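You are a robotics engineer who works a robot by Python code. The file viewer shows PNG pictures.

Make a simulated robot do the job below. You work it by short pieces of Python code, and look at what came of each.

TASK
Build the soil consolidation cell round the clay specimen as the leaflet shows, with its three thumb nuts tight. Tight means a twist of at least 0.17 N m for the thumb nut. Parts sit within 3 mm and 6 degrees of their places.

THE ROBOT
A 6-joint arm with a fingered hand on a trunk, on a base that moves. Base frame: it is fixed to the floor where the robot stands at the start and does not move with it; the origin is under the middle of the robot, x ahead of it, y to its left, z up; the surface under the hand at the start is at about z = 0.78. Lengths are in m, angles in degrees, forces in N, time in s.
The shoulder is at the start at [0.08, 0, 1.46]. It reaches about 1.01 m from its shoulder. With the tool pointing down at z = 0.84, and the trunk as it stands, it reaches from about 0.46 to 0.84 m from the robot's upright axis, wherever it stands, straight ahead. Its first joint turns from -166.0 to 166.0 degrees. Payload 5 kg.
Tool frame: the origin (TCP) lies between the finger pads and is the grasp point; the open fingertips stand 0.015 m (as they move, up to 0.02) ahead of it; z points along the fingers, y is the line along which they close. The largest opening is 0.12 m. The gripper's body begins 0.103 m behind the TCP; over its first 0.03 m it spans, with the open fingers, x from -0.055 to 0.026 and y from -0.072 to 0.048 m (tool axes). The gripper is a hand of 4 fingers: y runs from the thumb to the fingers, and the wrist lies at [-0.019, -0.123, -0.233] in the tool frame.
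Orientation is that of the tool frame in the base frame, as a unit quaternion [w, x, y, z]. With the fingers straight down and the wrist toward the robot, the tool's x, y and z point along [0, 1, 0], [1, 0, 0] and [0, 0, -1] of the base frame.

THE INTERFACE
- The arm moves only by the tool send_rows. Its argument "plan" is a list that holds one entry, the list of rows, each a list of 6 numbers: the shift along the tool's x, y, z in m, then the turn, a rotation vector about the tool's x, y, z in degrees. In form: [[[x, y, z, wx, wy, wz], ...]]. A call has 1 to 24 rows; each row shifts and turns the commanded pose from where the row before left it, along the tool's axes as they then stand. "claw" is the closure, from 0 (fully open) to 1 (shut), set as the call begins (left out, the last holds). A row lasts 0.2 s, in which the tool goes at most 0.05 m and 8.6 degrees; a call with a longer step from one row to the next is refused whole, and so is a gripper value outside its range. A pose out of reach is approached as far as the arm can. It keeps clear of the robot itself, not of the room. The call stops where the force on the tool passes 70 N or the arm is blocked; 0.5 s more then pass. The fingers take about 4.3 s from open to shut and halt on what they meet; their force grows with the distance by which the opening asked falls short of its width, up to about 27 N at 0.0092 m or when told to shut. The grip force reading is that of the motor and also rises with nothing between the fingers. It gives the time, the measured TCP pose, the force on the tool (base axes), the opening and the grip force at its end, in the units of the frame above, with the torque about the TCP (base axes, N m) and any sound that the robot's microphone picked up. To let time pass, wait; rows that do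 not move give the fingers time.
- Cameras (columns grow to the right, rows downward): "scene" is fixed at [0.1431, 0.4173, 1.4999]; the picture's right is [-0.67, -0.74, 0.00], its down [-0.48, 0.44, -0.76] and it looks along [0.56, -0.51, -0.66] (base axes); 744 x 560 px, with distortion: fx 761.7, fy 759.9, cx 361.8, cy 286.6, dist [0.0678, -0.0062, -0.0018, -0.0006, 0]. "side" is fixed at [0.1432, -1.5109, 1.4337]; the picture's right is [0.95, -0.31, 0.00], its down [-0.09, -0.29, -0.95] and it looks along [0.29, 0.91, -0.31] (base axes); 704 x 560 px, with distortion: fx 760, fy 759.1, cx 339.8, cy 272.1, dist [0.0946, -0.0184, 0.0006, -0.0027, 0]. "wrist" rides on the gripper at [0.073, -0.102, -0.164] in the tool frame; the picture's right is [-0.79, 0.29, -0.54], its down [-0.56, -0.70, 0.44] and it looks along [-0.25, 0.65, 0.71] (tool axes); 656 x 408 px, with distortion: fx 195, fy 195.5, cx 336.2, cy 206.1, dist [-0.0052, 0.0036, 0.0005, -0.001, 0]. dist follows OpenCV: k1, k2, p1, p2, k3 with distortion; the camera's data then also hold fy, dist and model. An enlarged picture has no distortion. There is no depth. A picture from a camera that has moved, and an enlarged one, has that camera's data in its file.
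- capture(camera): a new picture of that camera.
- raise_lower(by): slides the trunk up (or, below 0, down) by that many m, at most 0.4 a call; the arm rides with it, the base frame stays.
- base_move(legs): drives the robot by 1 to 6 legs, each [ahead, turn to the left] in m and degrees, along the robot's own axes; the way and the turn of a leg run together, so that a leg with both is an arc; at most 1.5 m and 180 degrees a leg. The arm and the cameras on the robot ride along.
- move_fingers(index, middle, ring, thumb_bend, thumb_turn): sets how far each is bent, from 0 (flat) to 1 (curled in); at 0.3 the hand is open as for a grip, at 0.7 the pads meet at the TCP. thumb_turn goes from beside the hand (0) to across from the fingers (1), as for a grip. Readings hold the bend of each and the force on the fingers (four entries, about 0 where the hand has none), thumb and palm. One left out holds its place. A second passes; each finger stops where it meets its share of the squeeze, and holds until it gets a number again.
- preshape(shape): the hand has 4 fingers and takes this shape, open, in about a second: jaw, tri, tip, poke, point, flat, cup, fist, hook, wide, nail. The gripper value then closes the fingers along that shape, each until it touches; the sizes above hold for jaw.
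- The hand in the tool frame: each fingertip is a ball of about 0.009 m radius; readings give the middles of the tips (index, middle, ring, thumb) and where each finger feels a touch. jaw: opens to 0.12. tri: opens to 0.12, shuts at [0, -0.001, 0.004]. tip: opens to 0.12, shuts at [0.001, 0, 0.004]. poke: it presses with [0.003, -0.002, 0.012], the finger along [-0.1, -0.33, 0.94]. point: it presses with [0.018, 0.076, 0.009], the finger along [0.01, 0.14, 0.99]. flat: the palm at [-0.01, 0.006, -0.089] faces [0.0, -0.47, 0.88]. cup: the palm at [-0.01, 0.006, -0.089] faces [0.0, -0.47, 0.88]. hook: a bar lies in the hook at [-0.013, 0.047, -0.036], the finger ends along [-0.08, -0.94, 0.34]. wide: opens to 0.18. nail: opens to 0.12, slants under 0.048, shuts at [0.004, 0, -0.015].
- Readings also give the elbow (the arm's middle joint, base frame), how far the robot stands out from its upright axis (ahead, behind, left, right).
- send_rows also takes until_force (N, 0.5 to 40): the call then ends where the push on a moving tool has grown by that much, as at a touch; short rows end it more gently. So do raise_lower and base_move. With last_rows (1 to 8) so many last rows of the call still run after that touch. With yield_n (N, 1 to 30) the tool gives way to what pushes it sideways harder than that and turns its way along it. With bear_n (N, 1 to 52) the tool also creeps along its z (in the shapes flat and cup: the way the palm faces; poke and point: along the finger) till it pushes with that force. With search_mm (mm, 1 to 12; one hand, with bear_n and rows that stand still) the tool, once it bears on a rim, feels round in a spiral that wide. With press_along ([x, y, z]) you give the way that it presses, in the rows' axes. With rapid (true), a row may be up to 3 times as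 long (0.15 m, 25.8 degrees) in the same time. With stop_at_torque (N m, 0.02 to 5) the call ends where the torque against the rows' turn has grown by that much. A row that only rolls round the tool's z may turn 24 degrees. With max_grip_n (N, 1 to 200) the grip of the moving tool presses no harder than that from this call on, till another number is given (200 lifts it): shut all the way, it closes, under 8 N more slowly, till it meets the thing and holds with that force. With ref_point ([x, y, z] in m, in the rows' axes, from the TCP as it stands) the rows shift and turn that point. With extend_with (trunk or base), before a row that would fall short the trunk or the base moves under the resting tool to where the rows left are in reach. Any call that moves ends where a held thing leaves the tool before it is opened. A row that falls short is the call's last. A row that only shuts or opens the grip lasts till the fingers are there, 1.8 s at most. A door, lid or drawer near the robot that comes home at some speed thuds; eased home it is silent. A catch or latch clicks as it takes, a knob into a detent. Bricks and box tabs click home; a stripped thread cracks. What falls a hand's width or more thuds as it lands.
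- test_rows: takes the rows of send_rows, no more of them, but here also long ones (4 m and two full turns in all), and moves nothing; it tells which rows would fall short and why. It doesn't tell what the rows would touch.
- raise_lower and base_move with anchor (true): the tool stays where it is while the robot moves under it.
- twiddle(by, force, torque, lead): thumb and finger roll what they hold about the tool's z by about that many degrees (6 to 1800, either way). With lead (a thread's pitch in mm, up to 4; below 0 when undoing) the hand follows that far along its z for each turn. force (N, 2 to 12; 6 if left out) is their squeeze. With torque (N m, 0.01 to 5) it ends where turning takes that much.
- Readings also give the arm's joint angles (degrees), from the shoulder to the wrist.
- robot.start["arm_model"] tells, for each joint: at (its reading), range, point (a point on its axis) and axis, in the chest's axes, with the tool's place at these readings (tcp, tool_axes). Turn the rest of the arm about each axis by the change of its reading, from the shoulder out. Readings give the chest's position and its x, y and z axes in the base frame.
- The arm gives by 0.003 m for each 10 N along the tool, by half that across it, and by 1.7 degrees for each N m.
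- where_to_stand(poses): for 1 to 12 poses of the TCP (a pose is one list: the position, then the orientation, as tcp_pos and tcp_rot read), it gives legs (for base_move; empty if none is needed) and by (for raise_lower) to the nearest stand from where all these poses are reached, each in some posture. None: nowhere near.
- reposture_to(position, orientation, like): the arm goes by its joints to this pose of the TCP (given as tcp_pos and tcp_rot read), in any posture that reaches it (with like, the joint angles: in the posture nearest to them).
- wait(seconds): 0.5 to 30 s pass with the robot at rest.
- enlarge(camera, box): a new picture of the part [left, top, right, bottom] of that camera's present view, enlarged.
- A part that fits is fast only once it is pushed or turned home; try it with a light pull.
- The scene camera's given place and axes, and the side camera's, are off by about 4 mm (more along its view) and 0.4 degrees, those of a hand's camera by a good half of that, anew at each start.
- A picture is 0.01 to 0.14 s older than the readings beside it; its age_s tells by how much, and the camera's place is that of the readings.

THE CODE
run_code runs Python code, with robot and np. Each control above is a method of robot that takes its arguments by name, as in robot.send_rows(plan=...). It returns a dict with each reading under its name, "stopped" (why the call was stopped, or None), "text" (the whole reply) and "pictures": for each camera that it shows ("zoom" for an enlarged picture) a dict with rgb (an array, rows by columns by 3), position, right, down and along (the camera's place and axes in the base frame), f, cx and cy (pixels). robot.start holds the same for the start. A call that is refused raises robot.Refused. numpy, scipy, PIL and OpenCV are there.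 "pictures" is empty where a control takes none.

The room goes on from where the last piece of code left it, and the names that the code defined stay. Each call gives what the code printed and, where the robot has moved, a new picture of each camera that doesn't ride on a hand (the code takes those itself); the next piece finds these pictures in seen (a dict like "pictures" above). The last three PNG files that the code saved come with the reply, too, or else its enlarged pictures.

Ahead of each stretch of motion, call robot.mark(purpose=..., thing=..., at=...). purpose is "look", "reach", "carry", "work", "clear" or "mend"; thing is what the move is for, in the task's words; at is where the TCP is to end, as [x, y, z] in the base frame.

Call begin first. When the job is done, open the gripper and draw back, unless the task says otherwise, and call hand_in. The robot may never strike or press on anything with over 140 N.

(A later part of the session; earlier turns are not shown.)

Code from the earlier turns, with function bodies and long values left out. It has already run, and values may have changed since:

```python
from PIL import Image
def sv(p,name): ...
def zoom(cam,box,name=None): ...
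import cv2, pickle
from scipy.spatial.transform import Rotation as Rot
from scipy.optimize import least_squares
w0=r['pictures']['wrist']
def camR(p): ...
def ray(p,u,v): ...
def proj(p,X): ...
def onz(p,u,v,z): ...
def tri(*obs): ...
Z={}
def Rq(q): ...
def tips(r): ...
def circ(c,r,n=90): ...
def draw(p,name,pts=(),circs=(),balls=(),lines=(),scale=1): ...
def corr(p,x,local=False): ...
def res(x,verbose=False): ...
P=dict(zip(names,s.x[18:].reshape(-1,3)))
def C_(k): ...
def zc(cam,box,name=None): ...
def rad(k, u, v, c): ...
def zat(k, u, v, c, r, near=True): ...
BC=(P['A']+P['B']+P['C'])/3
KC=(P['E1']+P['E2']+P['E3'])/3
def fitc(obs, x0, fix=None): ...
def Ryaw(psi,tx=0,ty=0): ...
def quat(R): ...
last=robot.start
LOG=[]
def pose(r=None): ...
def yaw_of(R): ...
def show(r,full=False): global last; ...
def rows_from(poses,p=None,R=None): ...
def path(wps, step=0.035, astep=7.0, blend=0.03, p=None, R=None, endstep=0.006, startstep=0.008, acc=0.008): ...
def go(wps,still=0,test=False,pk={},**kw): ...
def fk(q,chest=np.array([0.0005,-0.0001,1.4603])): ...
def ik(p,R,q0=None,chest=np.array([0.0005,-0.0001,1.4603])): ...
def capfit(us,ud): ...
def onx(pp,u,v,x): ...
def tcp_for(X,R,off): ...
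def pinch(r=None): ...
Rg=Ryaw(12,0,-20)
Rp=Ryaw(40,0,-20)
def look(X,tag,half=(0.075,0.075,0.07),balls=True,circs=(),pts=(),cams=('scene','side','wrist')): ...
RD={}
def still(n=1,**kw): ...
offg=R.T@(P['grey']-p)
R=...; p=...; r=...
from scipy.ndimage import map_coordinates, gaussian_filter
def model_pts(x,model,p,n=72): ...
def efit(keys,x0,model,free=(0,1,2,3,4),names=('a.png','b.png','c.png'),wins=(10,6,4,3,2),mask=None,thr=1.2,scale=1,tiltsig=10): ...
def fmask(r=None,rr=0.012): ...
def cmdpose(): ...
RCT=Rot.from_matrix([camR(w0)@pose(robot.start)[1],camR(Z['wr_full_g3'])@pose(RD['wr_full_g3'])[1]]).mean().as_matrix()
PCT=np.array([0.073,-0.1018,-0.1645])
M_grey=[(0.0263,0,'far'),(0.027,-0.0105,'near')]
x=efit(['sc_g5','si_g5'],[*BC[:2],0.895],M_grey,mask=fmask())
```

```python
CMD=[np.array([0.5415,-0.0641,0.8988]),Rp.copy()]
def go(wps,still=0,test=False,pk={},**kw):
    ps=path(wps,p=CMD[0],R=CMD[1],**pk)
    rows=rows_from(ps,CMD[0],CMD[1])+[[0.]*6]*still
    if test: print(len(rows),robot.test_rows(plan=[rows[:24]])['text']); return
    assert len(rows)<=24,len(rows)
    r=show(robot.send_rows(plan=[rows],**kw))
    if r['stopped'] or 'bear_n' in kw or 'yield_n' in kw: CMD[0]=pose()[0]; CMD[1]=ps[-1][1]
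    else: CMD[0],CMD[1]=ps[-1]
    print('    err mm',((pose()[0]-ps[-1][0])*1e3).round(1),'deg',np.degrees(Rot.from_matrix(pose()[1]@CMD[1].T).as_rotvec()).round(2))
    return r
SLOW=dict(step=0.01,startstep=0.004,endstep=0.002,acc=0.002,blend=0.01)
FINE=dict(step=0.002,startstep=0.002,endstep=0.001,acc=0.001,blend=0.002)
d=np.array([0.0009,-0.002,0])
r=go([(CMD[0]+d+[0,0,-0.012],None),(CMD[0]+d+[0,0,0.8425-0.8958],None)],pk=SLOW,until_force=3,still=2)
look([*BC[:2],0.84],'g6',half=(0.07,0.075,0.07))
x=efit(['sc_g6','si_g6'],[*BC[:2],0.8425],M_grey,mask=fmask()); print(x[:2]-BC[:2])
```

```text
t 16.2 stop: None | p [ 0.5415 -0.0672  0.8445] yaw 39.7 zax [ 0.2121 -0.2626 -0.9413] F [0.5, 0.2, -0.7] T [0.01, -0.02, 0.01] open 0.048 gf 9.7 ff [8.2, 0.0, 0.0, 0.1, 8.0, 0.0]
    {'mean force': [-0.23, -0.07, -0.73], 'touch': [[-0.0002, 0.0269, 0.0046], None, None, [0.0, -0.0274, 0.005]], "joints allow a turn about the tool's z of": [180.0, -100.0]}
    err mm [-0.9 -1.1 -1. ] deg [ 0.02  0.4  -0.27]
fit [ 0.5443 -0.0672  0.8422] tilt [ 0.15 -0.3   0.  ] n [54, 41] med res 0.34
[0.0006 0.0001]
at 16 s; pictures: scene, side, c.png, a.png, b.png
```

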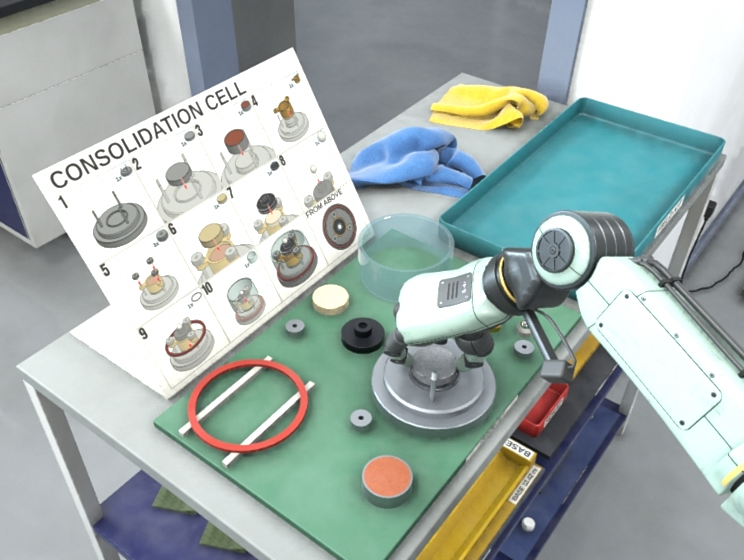

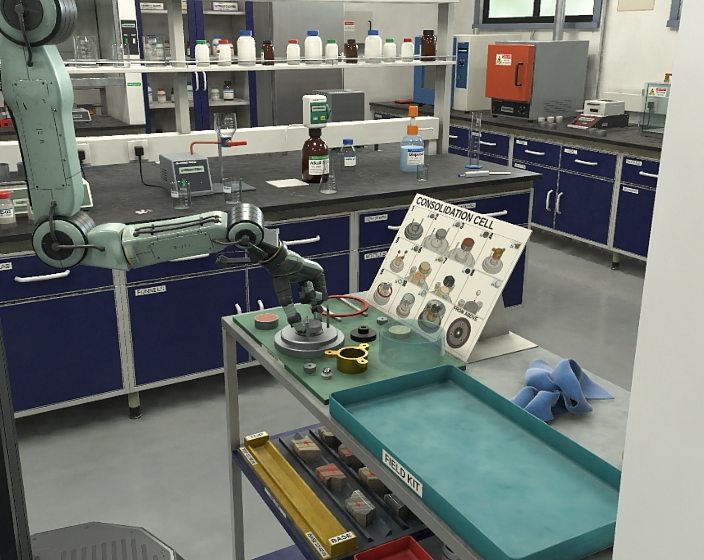

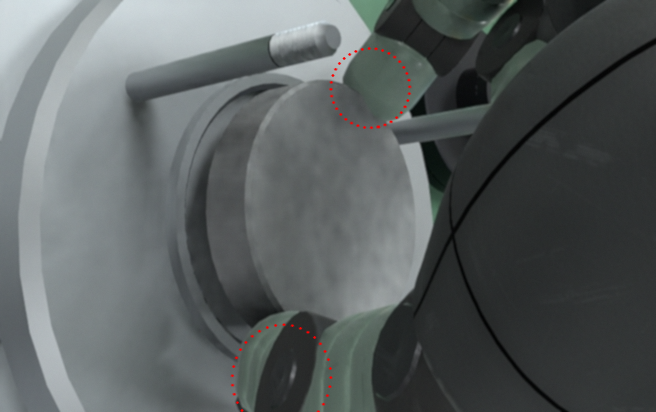

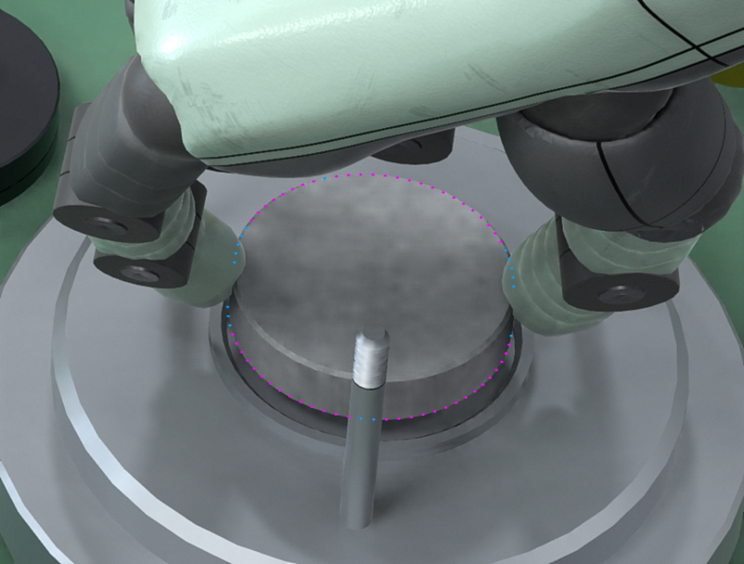

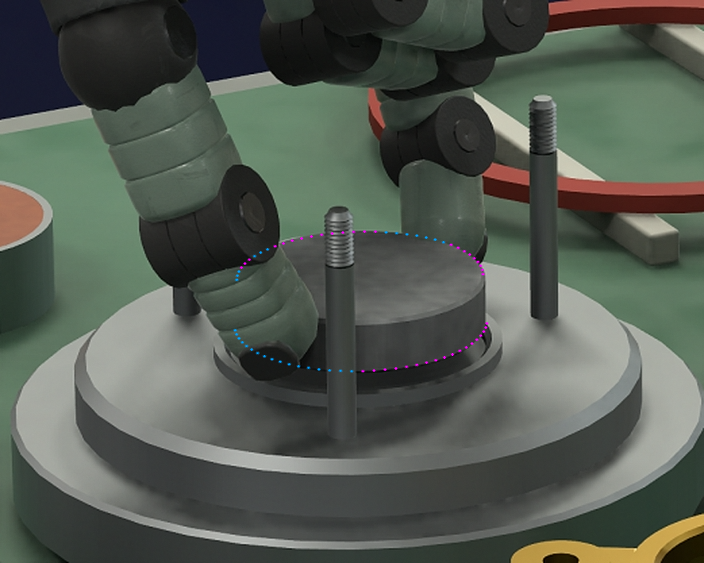

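```python
d=np.array([-0.0004,-0.0001,0])
r=go([(CMD[0]+d+[0,0,-0.002],None),(CMD[0]+d+[0,0,-0.0075],None)],pk=FINE,until_force=3,still=2)
look([*BC[:2],0.84],'g7',half=(0.07,0.075,0.07))
x=efit(['sc_g7','si_g7'],[*BC[:2],0.837],M_grey,mask=fmask()); print(x[:2]-BC[:2])
```

```text
t 17.9 stop: stopped in row 6: the force on the tool changed by as much as was asked; the commanded pose now lies on the row's line, as far along as the tool got | p [ 0.5423 -0.0654  0.8401] yaw 39.7 zax [ 0.2138 -0.2634 -0.9407] F [0.7, 0.1, 0.7] T [0.01, -0.05, 0.02] open 0.0478 gf 10.0 ff [9.5, 0.0, 0.1, 0.0, 8.1, 0.1]
    {'touch': [[0.0011, 0.0278, 0.0067], None, None, [0.0002, -0.0276, 0.0052]], "joints allow a turn about the tool's z of": [180.0, -100.0], 'stopped in row 6': "the force on the tool changed by as much as was asked; the commanded pose now lies on the row's line, as far along as the tool got"}
    err mm [0.3 0.8 2.1] deg [-0.02  0.3  -0.26]
fit [ 0.5441 -0.0673  0.8366] tilt [-2.02 -0.54  0.  ] n [54, 36] med res 0.50
[0.0003 0.    ]
at 18 s; pictures: scene, side, c.png, a.png, b.png
```

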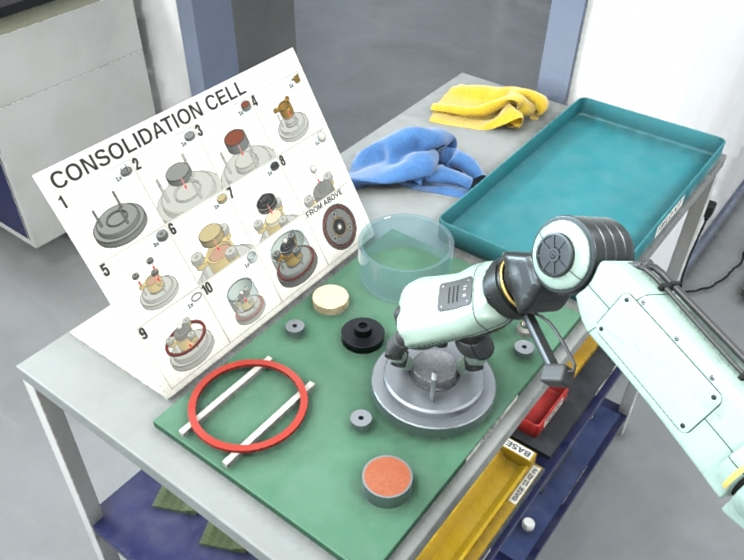

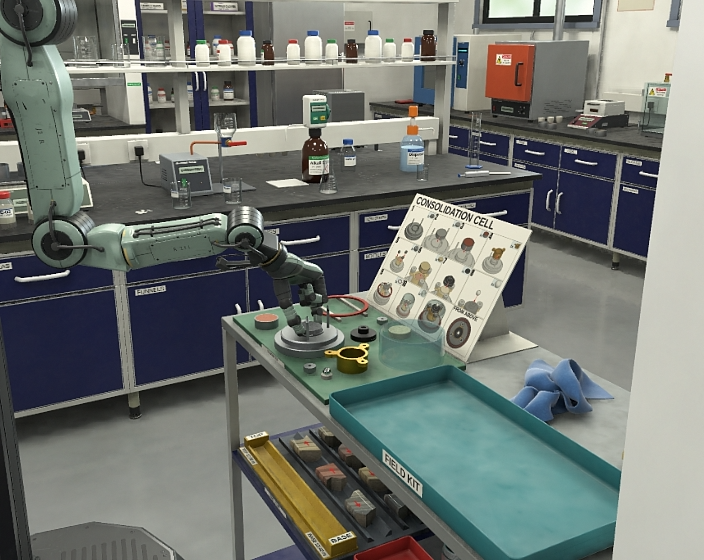

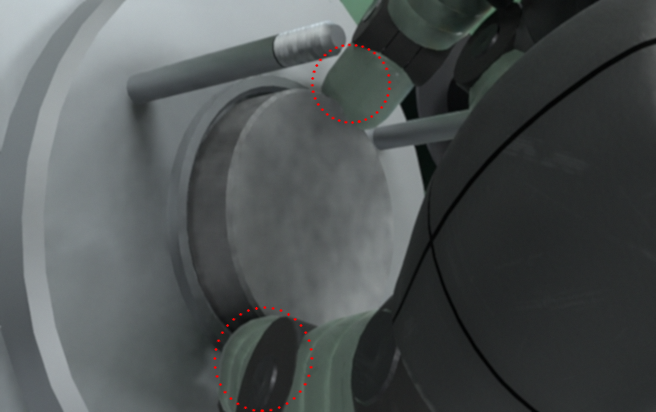

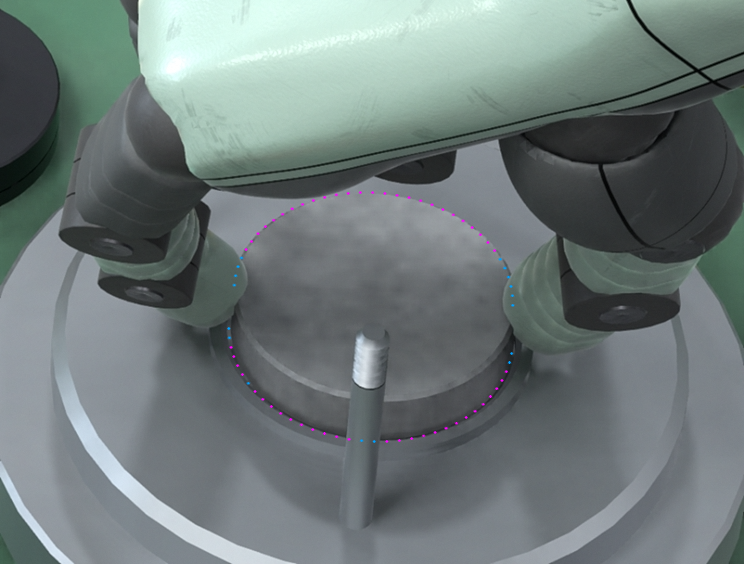

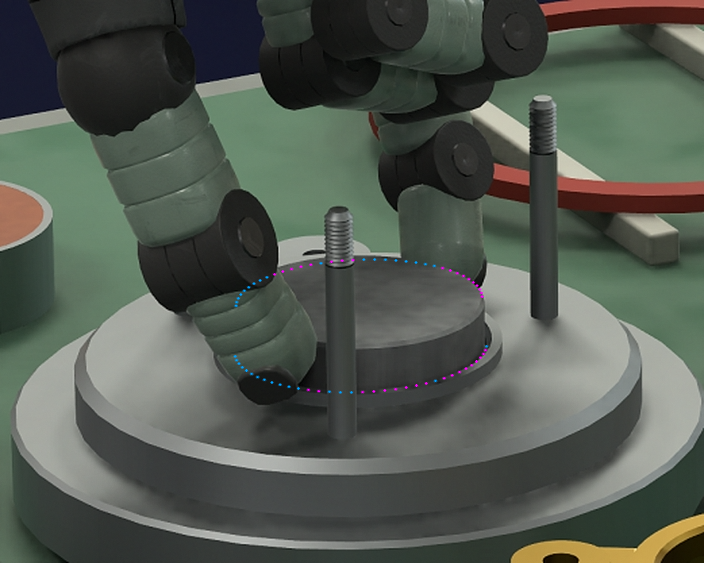

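```python
CMD[0]=np.array([0.542,-0.0662,0.8402])
Rs=Ryaw(35,0,-15); Rp=Ryaw(40,0,-15); OFF=np.array([-0.0002,-0.0003,0.0035])
g=tcp_for([*P['spec'][:2],0.835],Rs,OFF)
wps=[([*CMD[0][:2],0.915],None),([*g[:2],0.915],Rs),(g,Rs)]
go(wps,test=True,pk=dict(step=0.025,blend=0.022))
robot.mark(purpose='clear',thing='lower porous stone',at=[0.542,-0.066,0.84])
r=still(1,claw=0.45)
if r['opening']>0.058:
    robot.mark(purpose='reach',thing='clay specimen in its ring',at=[0.482,0.071,0.810])
    r=go(wps,pk=dict(step=0.025,blend=0.022,startstep=0.004,acc=0.005),still=1)
    print(r['fingertips'])
    look([*BC[:2],0.84],'g8',half=(0.07,0.075,0.07),cams=('scene','side'))
    x=efit(['sc_g8','si_g8'],[*BC[:2],0.836],[(0.0263,0,'far')],free=(0,1,2)); print(x[:2]-BC[:2])
    look([*P['spec'][:2],0.82],'s1',cams=('wrist',),circs=[(P['spec'],0.027)])
```

```text
14 every row is in reach
fingertips at the last pose, as now bent (base frame): [[0.51, 0.089, 0.833], [0.477, 0.075, 0.908], [0.485, 0.058, 0.921], [0.455, 0.05, 0.836]]
t 19.4 stop: None | p [ 0.5423 -0.0654  0.8398] yaw 39.7 zax [ 0.2121 -0.2626 -0.9413] F [0.2, 0.9, -0.5] T [-0.03, 0.0, 0.02] open 0.0663 gf 0.1 ff [0.0, 0.1, 0.0, 0.0, 0.0, 0.0]
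    {'mean force': [0.34, -0.14, 0.44], "joints allow a turn about the tool's z of": [180.0, -100.0]}
t 22.9 stop: None | p [0.483  0.0715 0.84  ] yaw 34.8 zax [ 0.1427 -0.211  -0.967 ] F [0.0, 0.4, -0.4] T [-0.02, -0.05, -0.03] open 0.0662 gf 0.0 ff [0.1, 0.0, 0.0, 0.1, 0.1, 0.0]
    {"joints allow a turn about the tool's z of": [10.0, -90.0]}
    err mm [1.8 0.5 1.7] deg [ 0.09  0.3  -0.17]
[[0.0001, 0.0421, 0.0047], [-0.0118, -0.0041, -0.0566], [-0.0332, -0.0079, -0.0653], [0.0005, -0.0438, 0.0031]]
fit [ 0.5435 -0.068   0.8369] tilt [0. 0. 0.] n [27, 36] med res 0.24
[-0.0003 -0.0007]
at 23 s; pictures: scene, side, a.png, b.png, c.png
```

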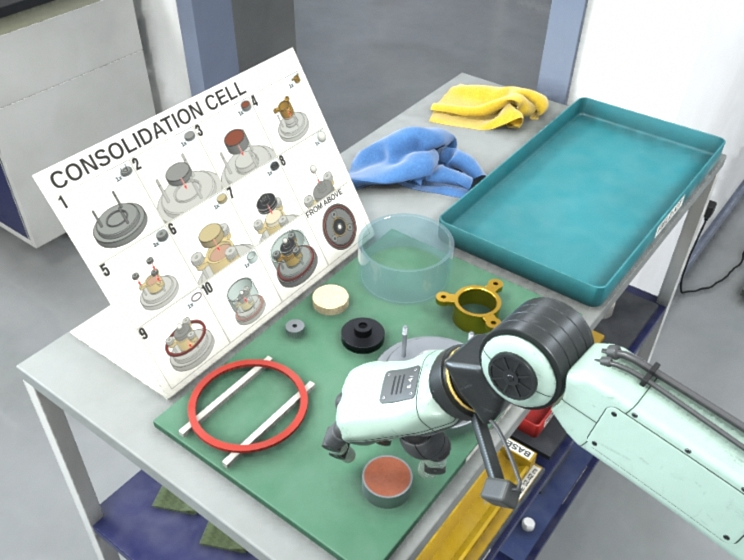

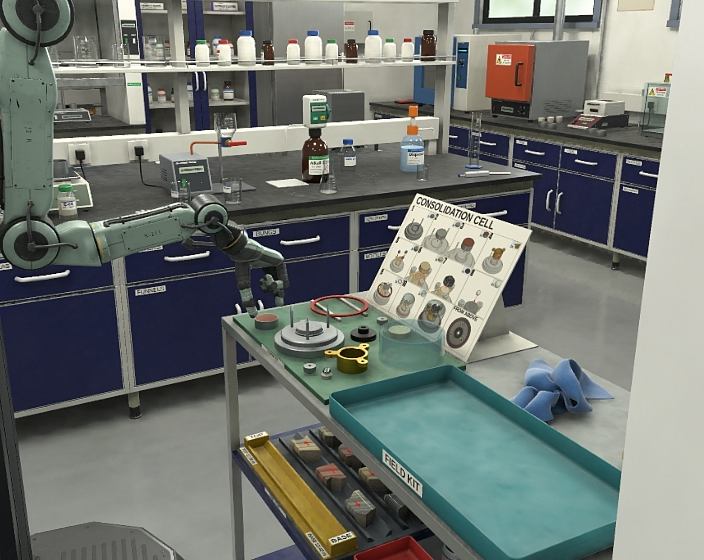

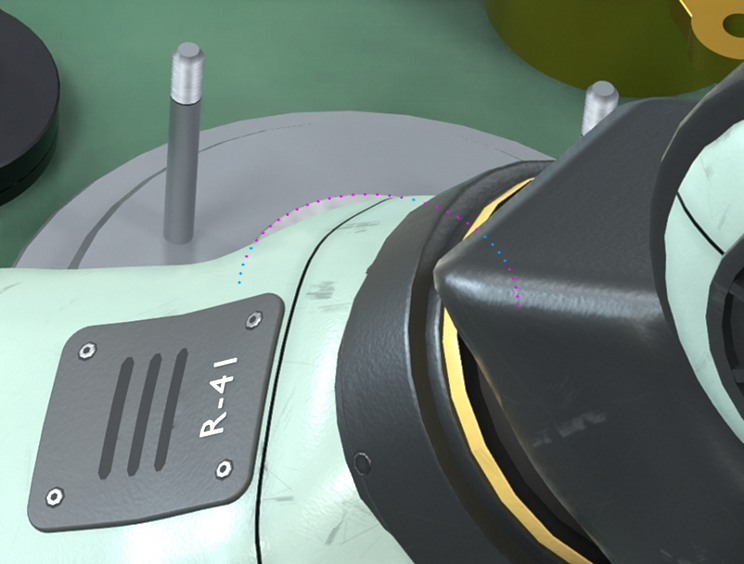

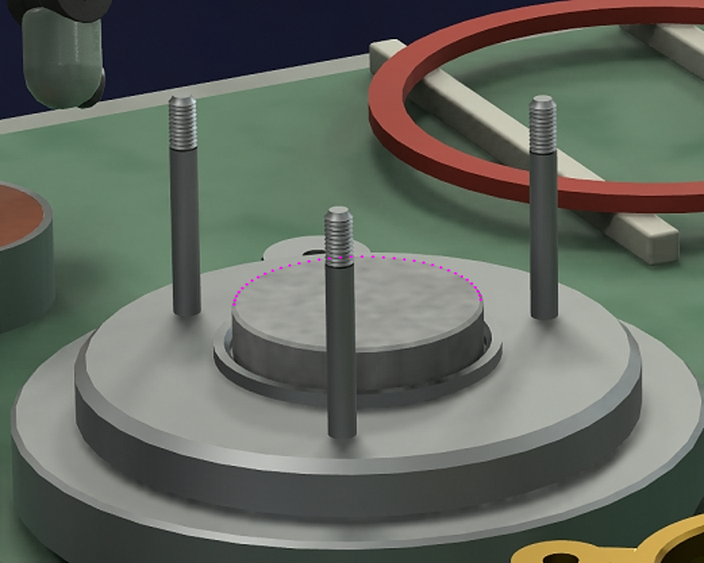

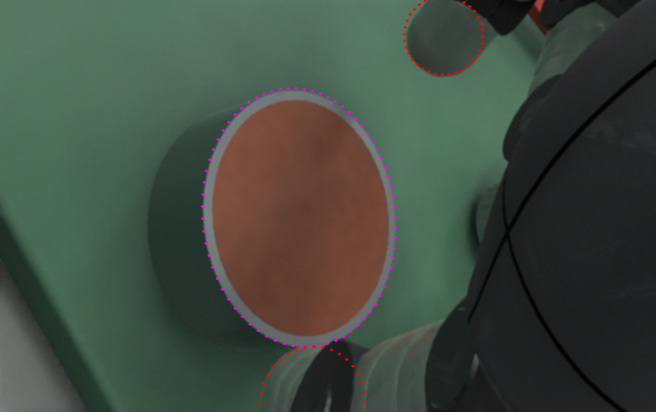

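```python
print(cmdpose()[0],pose()[0],CMD[0])
look([*P['spec'][:2],0.825],'s1',half=(0.07,0.075,0.07),circs=[(P['spec'],0.027)],cams=('scene','side'))
M_spec=[(0.027,0,'all'),(0.0248,0,'all'),(0.027,-0.019,'near')]
x=efit(['sc_st','si_st'],P['spec'],M_spec,names=(None,None))
```

```text
[0.4836 0.0713 0.8392] [0.483  0.0715 0.84  ] [0.4812 0.071  0.8383]
fit [0.4817 0.0699 0.813 ] tilt [0.16 0.02 0.  ] n [173, 152] med res 0.22
at 23 s; pictures: a.png, b.png
```

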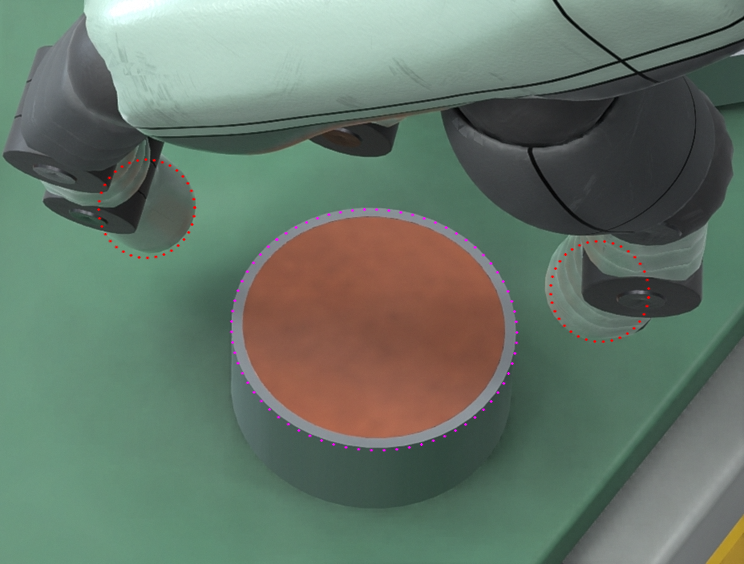

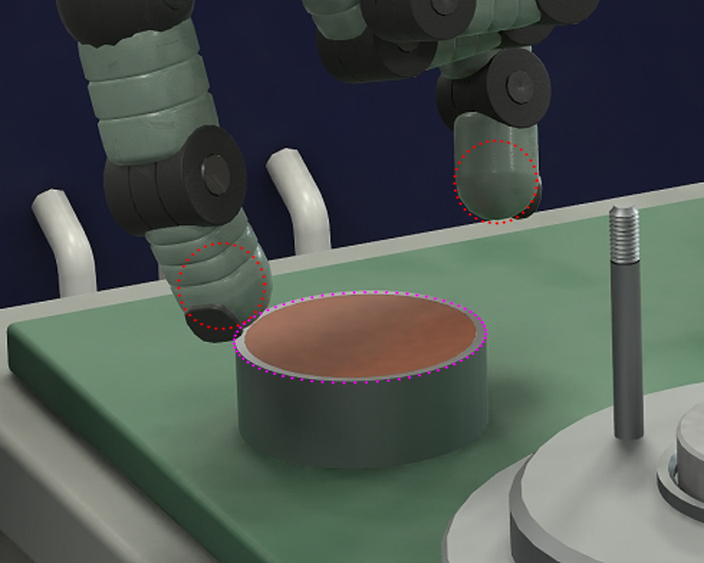

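```python
def sync(w=0.75):
    m=(pose()[0]+cmdpose()[0])/2; CMD[0]=CMD[0]+w*(m-CMD[0])
P['spec']=x[:3].copy(); sync()
g=tcp_for([*P['spec'][:2],0.8075],Rs,OFF)
r=go([(g+[0,0,0.015],Rs),(g,Rs)],pk=SLOW)
r=still(2,claw=0.65,max_grip_n=10); print(r['fingertips'],tips(r)[[0,3]])
offs=CMD[1].T@(P['spec']-CMD[0])
if 0.046<r['opening']<0.056 and min(r['finger forces'][0],r['finger forces'][4])>6:
    robot.mark(purpose='carry',thing='clay specimen in its ring',at=[0.543,-0.067,0.854])
    h=tcp_for([*BC[:2],0.897],Rp,offs)
    r=go([([*CMD[0][:2],0.912],Rs),([*h[:2],0.912],Rp),(h,Rp)],pk=dict(step=0.025,blend=0.04,startstep=0.003,acc=0.004),still=1)
    look([*BC[:2],0.87],'s2',half=(0.075,0.075,0.07))
    x=efit(['sc_s2','si_s2'],[*BC[:2],0.897],M_spec,mask=fmask()); print(x[:2]-BC[:2])
    xs=efit(['sc_s2','si_s2'],[*BC[:2],0.8369],[(0.0263,0,'far'),(0.027,-0.001,'near')],free=(0,1,2),names=(None,None),wins=(4,3,2)); print(xs[:2]-BC[:2])
```

```text
t 24.6 stop: None | p [0.4808 0.07   0.8094] yaw 34.8 zax [ 0.1427 -0.211  -0.967 ] F [-0.3, 0.0, -0.6] T [0.01, -0.03, 0.02] open 0.0662 gf 0.0 ff [0.1, 0.1, 0.0, 0.0, 0.0, 0.1]
    {"joints allow a turn about the tool's z of": [10.0, -110.0]}
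    err mm [-0.5 -1.  -1.4] deg [ 0.09  0.3  -0.17]
t 26.1 stop: None | p [0.4807 0.07   0.8094] yaw 34.8 zax [ 0.1427 -0.211  -0.967 ] F [0.8, -0.2, -0.1] T [-0.01, 0.04, 0.0] open 0.0494 gf 10.1 ff [8.9, 0.0, 0.0, 0.0, 8.8, 0.0]
    {'mean force': [-0.07, -0.07, 0.24], 'touch': [[-0.001, 0.0265, 0.0045], None, None, [0.0007, -0.0259, 0.0033]], "joints allow a turn about the tool's z of": [10.0, -110.0]}
[[0.0002, 0.0334, 0.0042], [-0.0117, -0.0046, -0.0668], [-0.0333, -0.0069, -0.0752], [0.0006, -0.0347, 0.0032]] [[0.5086 0.0883 0.8052]
 [0.4523 0.05   0.8063]]
t 29.9 stop: None | p [ 0.5427 -0.0657  0.8939] yaw 39.4 zax [ 0.1555 -0.2049 -0.9664] F [-0.3, -0.7, -0.8] T [0.0, 0.0, -0.03] open 0.0493 gf 10.1 ff [9.0, 0.0, 0.0, 0.1, 8.9, 0.0]
    {'touch': [[-0.0004, 0.0273, 0.005], None, None, [0.0011, -0.0261, 0.0033]], "joints allow a turn about the tool's z of": [150.0, -70.0]}
    err mm [-0.6  0.6 -0.9] deg [-0.3   0.53 -0.57]
fit [ 0.5431 -0.0664  0.8968] tilt [-0.36 -0.03  0.  ] n [139, 96] med res 0.18
[-0.0006  0.0009]
fit [ 0.5437 -0.068   0.837 ] tilt [0. 0. 0.] n [50, 68] med res 0.48
[-0.     -0.0007]
at 30 s; pictures: scene, side, c.png, a.png, b.png
```

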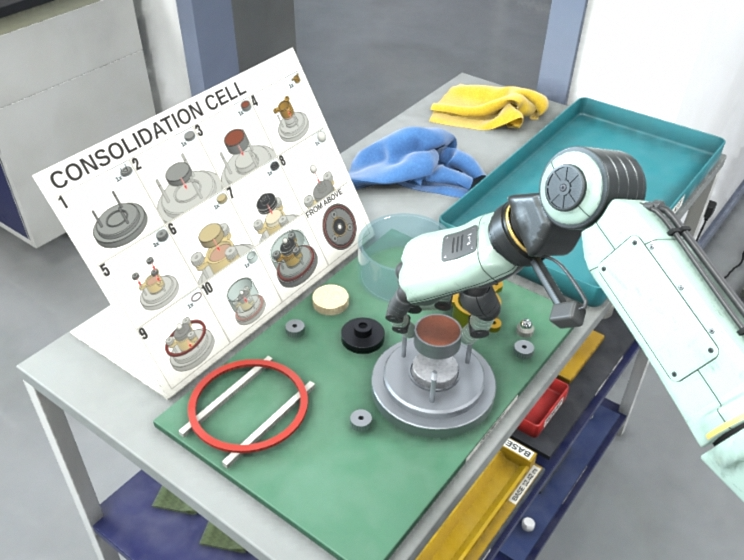

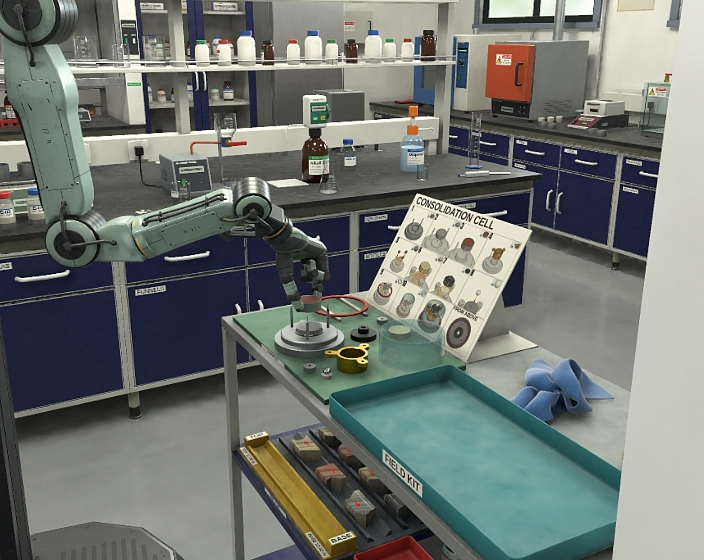

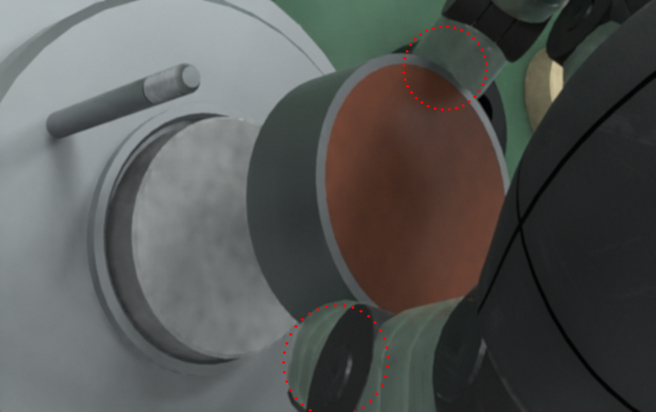

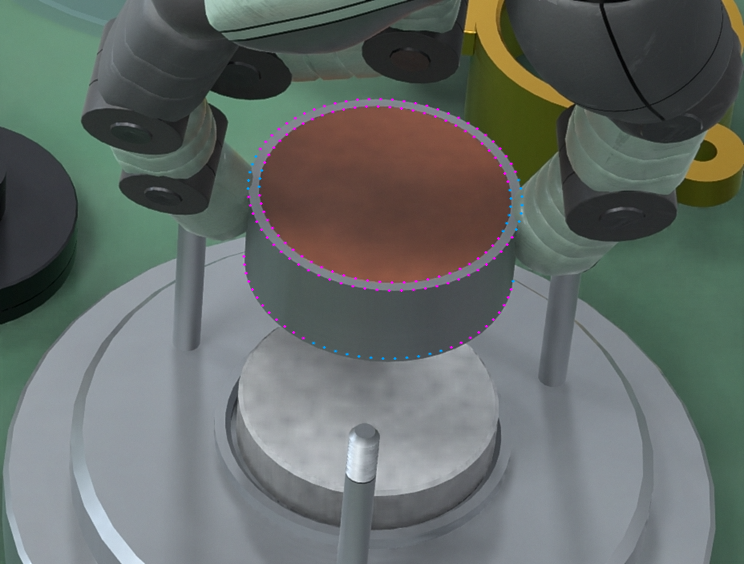

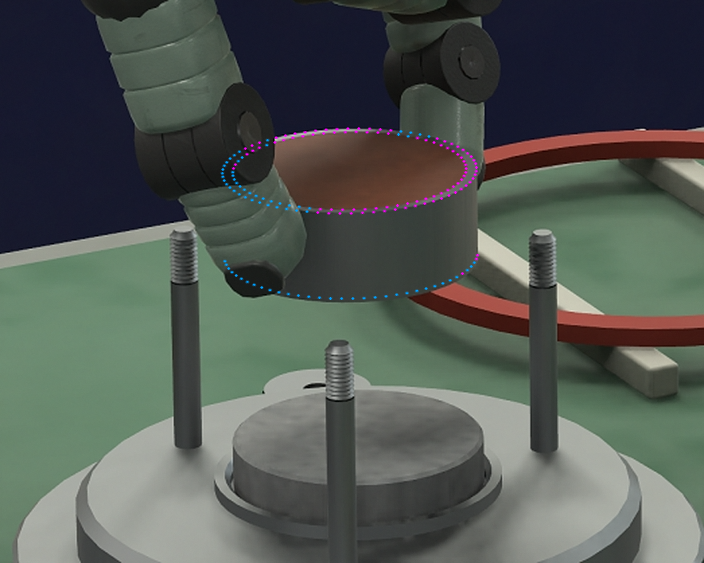

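```python
M_spec=[(0.027,0,'all'),(0.0248,0,'all'),(0.027,-0.0197,'near')]
tg=BC[:2]+[0,-0.0004]
d=np.r_[tg-x[:2],0]+[-0.0003,0,0]
r=go([(CMD[0]+d+[0,0,-0.012],None),(CMD[0]+d+[0,0,0.860-x[2]],None)],pk=SLOW,until_force=3,still=1)
look([*BC[:2],0.85],'s3',half=(0.07,0.075,0.07),cams=('scene','side'))
x=efit(['sc_s3','si_s3'],[*tg,0.860],M_spec,mask=fmask()); print(x[:2]-tg)
if not r['stopped'] and np.linalg.norm(x[:2]-tg)<0.0015:
    d=np.r_[tg-x[:2],0]
    r=go([(CMD[0]+d+[0,0,-0.0015],None),(CMD[0]+d+[0,0,0.8560-x[2]],None)],pk=FINE,until_force=3,still=2)
    look([*BC[:2],0.85],'s4',half=(0.07,0.075,0.07))
    x=efit(['sc_s4','si_s4'],[*tg,0.857],M_spec,mask=fmask()); print(x[:2]-tg)
```

```text
t 32.1 stop: None | p [ 0.5423 -0.0671  0.8576] yaw 39.5 zax [ 0.1607 -0.1986 -0.9668] F [0.1, 0.4, -1.7] T [0.05, 0.04, 0.03] open 0.0493 gf 9.9 ff [9.0, 0.0, 0.0, 0.0, 8.9, 0.0]
    {'touch': [[0.0003, 0.0276, 0.0048], None, None, [0.0012, -0.0265, 0.0025]], "joints allow a turn about the tool's z of": [170.0, -80.0]}
    err mm [-1.2  0.4 -0.5] deg [ 0.07  0.23 -0.51]
fit [ 0.5429 -0.068   0.86  ] tilt [-0.05 -0.39  0.  ] n [146, 109] med res 0.24
[-0.0008 -0.0003]
t 33.2 stop: None | p [ 0.5422 -0.0677  0.8541] yaw 39.5 zax [ 0.1616 -0.1968 -0.967 ] F [-0.1, 0.0, -0.4] T [0.02, -0.03, 0.02] open 0.049 gf 10.1 ff [9.4, 0.0, 0.0, 0.0, 9.3, 0.0]
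    {'mean force': [-0.53, -0.04, 0.19], 'touch': [[-0.0007, 0.0273, 0.0056], None, None, [-0.0005, -0.0258, 0.0033]], "joints allow a turn about the tool's z of": [170.0, -80.0]}
    err mm [-2.2 -0.5  0. ] deg [ 0.17  0.18 -0.5 ]
fit [ 0.5448 -0.0684  0.8568] tilt [ 0.04 -0.04  0.  ] n [144, 105] med res 0.25
[ 0.0011 -0.0007]
at 33 s; pictures: scene, side, c.png, a.png, b.png
```

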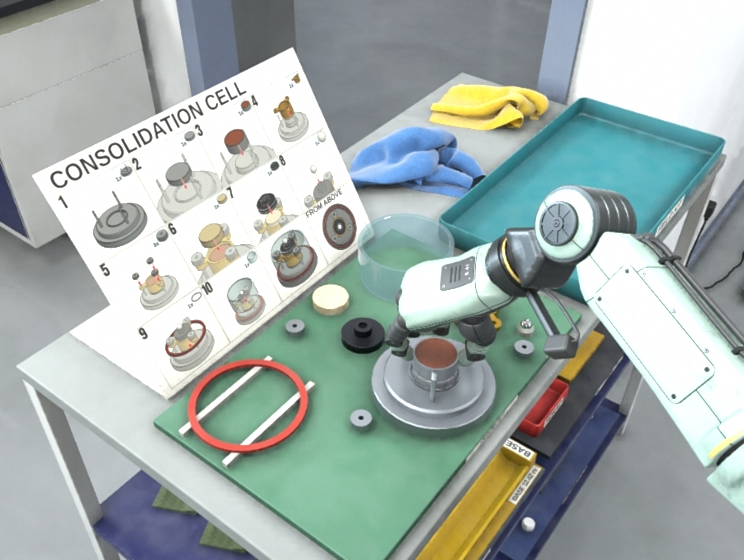

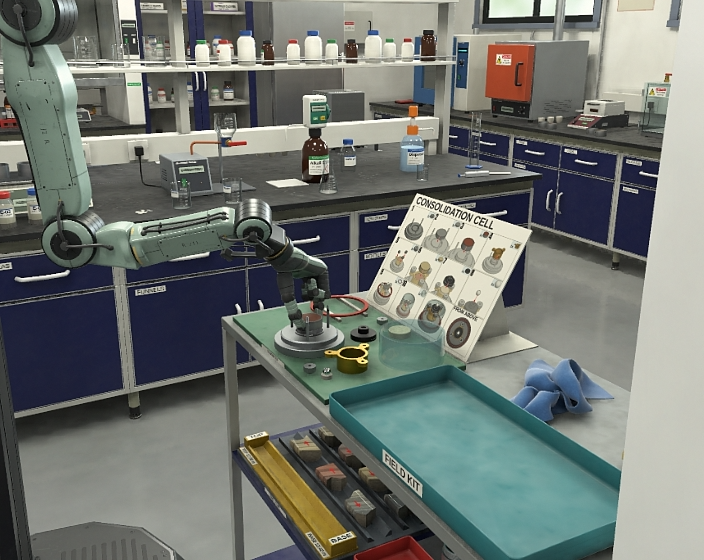

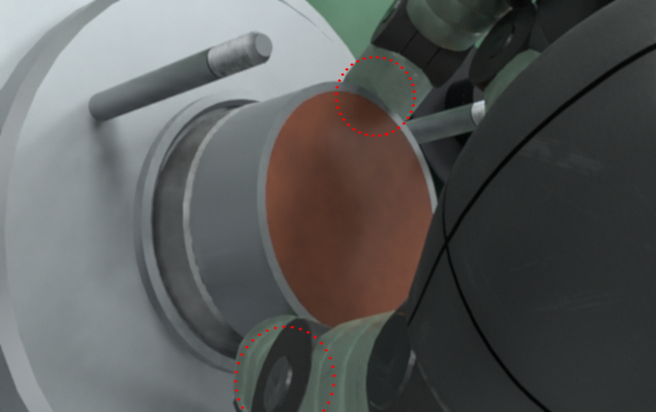

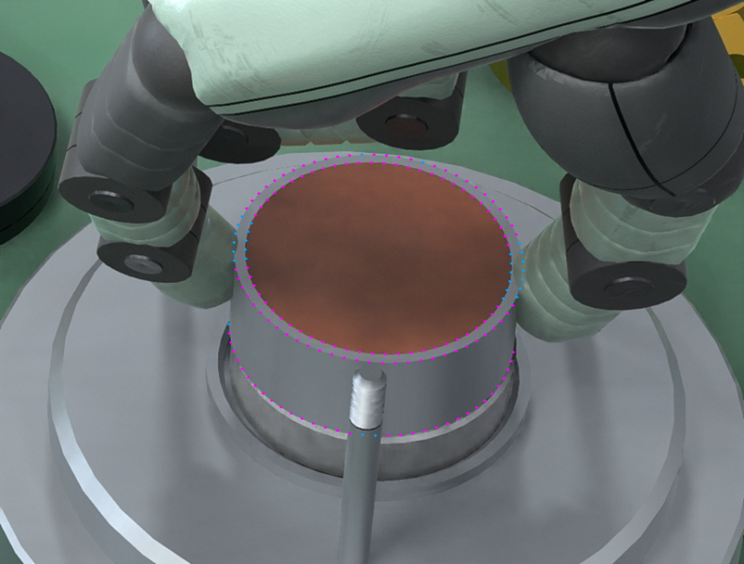

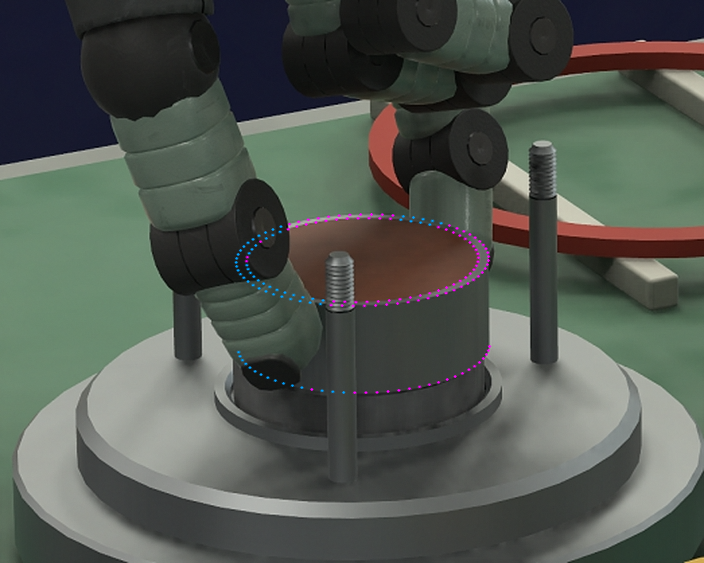

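```python
print(LOG[-2]['fingertips'],LOG[-1]['fingertips'])
d=np.r_[(tg-x[:2])*0.9,0]
r=go([(CMD[0]+d,None)],pk=FINE,still=2)
look([*BC[:2],0.85],'s5',half=(0.07,0.075,0.07),cams=('scene','side'))
x=efit(['sc_s5','si_s5'],[*tg,0.857],M_spec,mask=fmask()); print(x[:2]-tg, r['fingertips'])
```

```text
[[-0.0005, 0.0329, 0.0046], [-0.0116, -0.0025, -0.0694], [-0.033, -0.0046, -0.0769], [0.0006, -0.0347, 0.0032]] [[-0.0005, 0.0329, 0.0046], [-0.0116, -0.0025, -0.0694], [-0.033, -0.0046, -0.0769], [-0.0018, -0.0345, 0.0029]]
t 34.1 stop: None | p [ 0.5433 -0.0671  0.8532] yaw 39.5 zax [ 0.1616 -0.1968 -0.967 ] F [0.7, -0.5, 0.8] T [-0.03, 0.01, 0.04] open 0.0491 gf 10.0 ff [9.1, 0.0, 0.0, 0.0, 9.1, 0.0]
    {'mean force': [0.54, -0.45, 0.21], 'touch': [[-0.0005, 0.0274, 0.0046], None, None, [0.0002, -0.0267, 0.0034]], "joints allow a turn about the tool's z of": [170.0, -80.0]}
    err mm [-0.1 -0.5 -0.9] deg [ 0.17  0.18 -0.5 ]
fit [ 0.5438 -0.0676  0.8568] tilt [ 0.03 -0.07  0.  ] n [147, 102] med res 0.23
[0.0001 0.0001] [[-0.0005, 0.0329, 0.0046], [-0.0116, -0.0025, -0.0694], [-0.033, -0.0046, -0.0769], [-0.0018, -0.0345, 0.0029]]
at 34 s; pictures: scene, side, a.png, b.png
```

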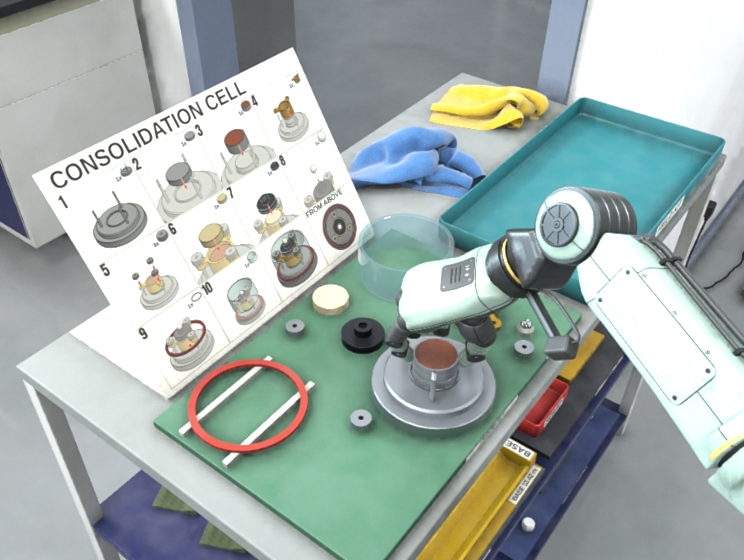

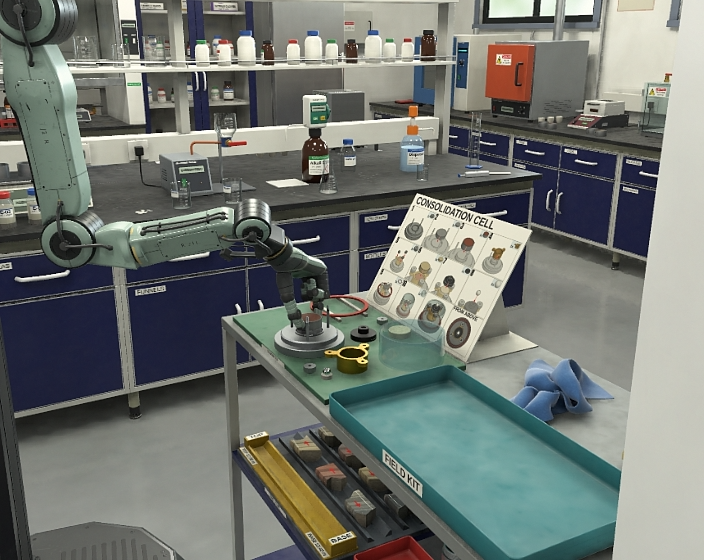

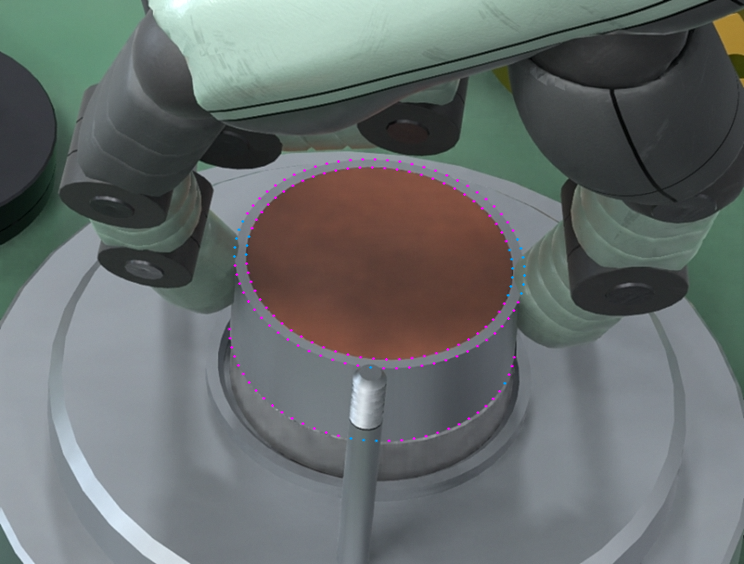

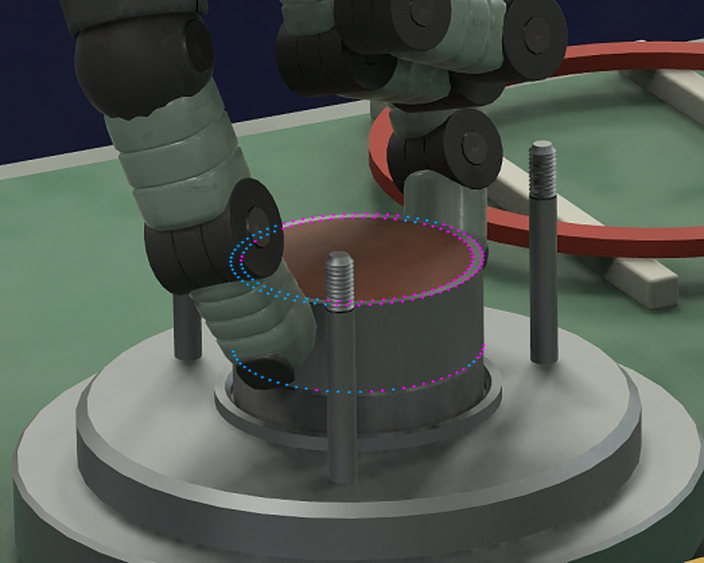

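```python
Rk=Ryaw(67.3,0,-15)
g=tcp_for([*KC[:2],0.845],Rk,OFF)
wps=[([*CMD[0][:2],0.915],None),([*g[:2],0.915],Rk),(g,Rk)]
go(wps,test=True,pk=dict(step=0.025,blend=0.022))
robot.mark(purpose='clear',thing='clay specimen in its ring',at=[0.543,-0.067,0.854])
r=still(1,claw=0.45)
if r['opening']>0.058:
    robot.mark(purpose='reach',thing='brass clamping collar',at=[0.593,-0.203,0.819])
    r=go(wps,pk=dict(step=0.025,blend=0.025,startstep=0.004,acc=0.005),still=1,claw=0.38)
    print(r['fingertips'],cmdpose()[0])
    look([*BC[:2],0.84],'s6',half=(0.07,0.075,0.07),cams=('scene','side'))
    xs=efit(['sc_s6','si_s6'],[*tg,0.857],M_spec,names=(None,None)); print(xs[:2]-BC[:2])
    look([*KC[:2],0.825],'k1',circs=[(KC,0.031)],pts=[P['E1'],P['E2'],P['E3']])
```

```text
13 every row is in reach
fingertips at the last pose, as now bent (base frame): [[0.605, -0.174, 0.842], [0.585, -0.203, 0.917], [0.6, -0.213, 0.93], [0.579, -0.235, 0.845]]
t 35.6 stop: None | p [ 0.5432 -0.067   0.853 ] yaw 39.5 zax [ 0.1607 -0.1986 -0.9668] F [-0.4, 0.6, -0.2] T [0.0, -0.01, -0.01] open 0.0645 gf 0.0 ff [0.1, 0.0, 0.0, 0.1, 0.1, 0.0]
    {'mean force': [0.26, -0.1, 0.11], "joints allow a turn about the tool's z of": [170.0, -80.0]}
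t 39.0 stop: None | p [ 0.5914 -0.2021  0.8472] yaw 66.7 zax [ 0.2344 -0.101  -0.9669] F [0.7, 0.1, 0.7] T [-0.01, -0.01, 0.0] open 0.0715 gf 0.0 ff [0.1, 0.0, 0.1, 0.0, 0.0, 0.0]
    {"joints allow a turn about the tool's z of": [250.0, -80.0]}
    err mm [-1.6  0.5 -1.1] deg [ 0.08  0.2  -0.58]
[[-0.0001, 0.0464, 0.005], [-0.0125, -0.0038, -0.0562], [-0.0327, -0.0084, -0.0658], [-0.0003, -0.0471, 0.0032]] [ 0.5922 -0.2013  0.8491]
fit [ 0.5437 -0.0675  0.8568] tilt [ 0.1  -0.03  0.  ] n [162, 171] med res 0.24
[-0.0001 -0.0002]
at 39 s; pictures: scene, side, a.png, b.png, c.png
```

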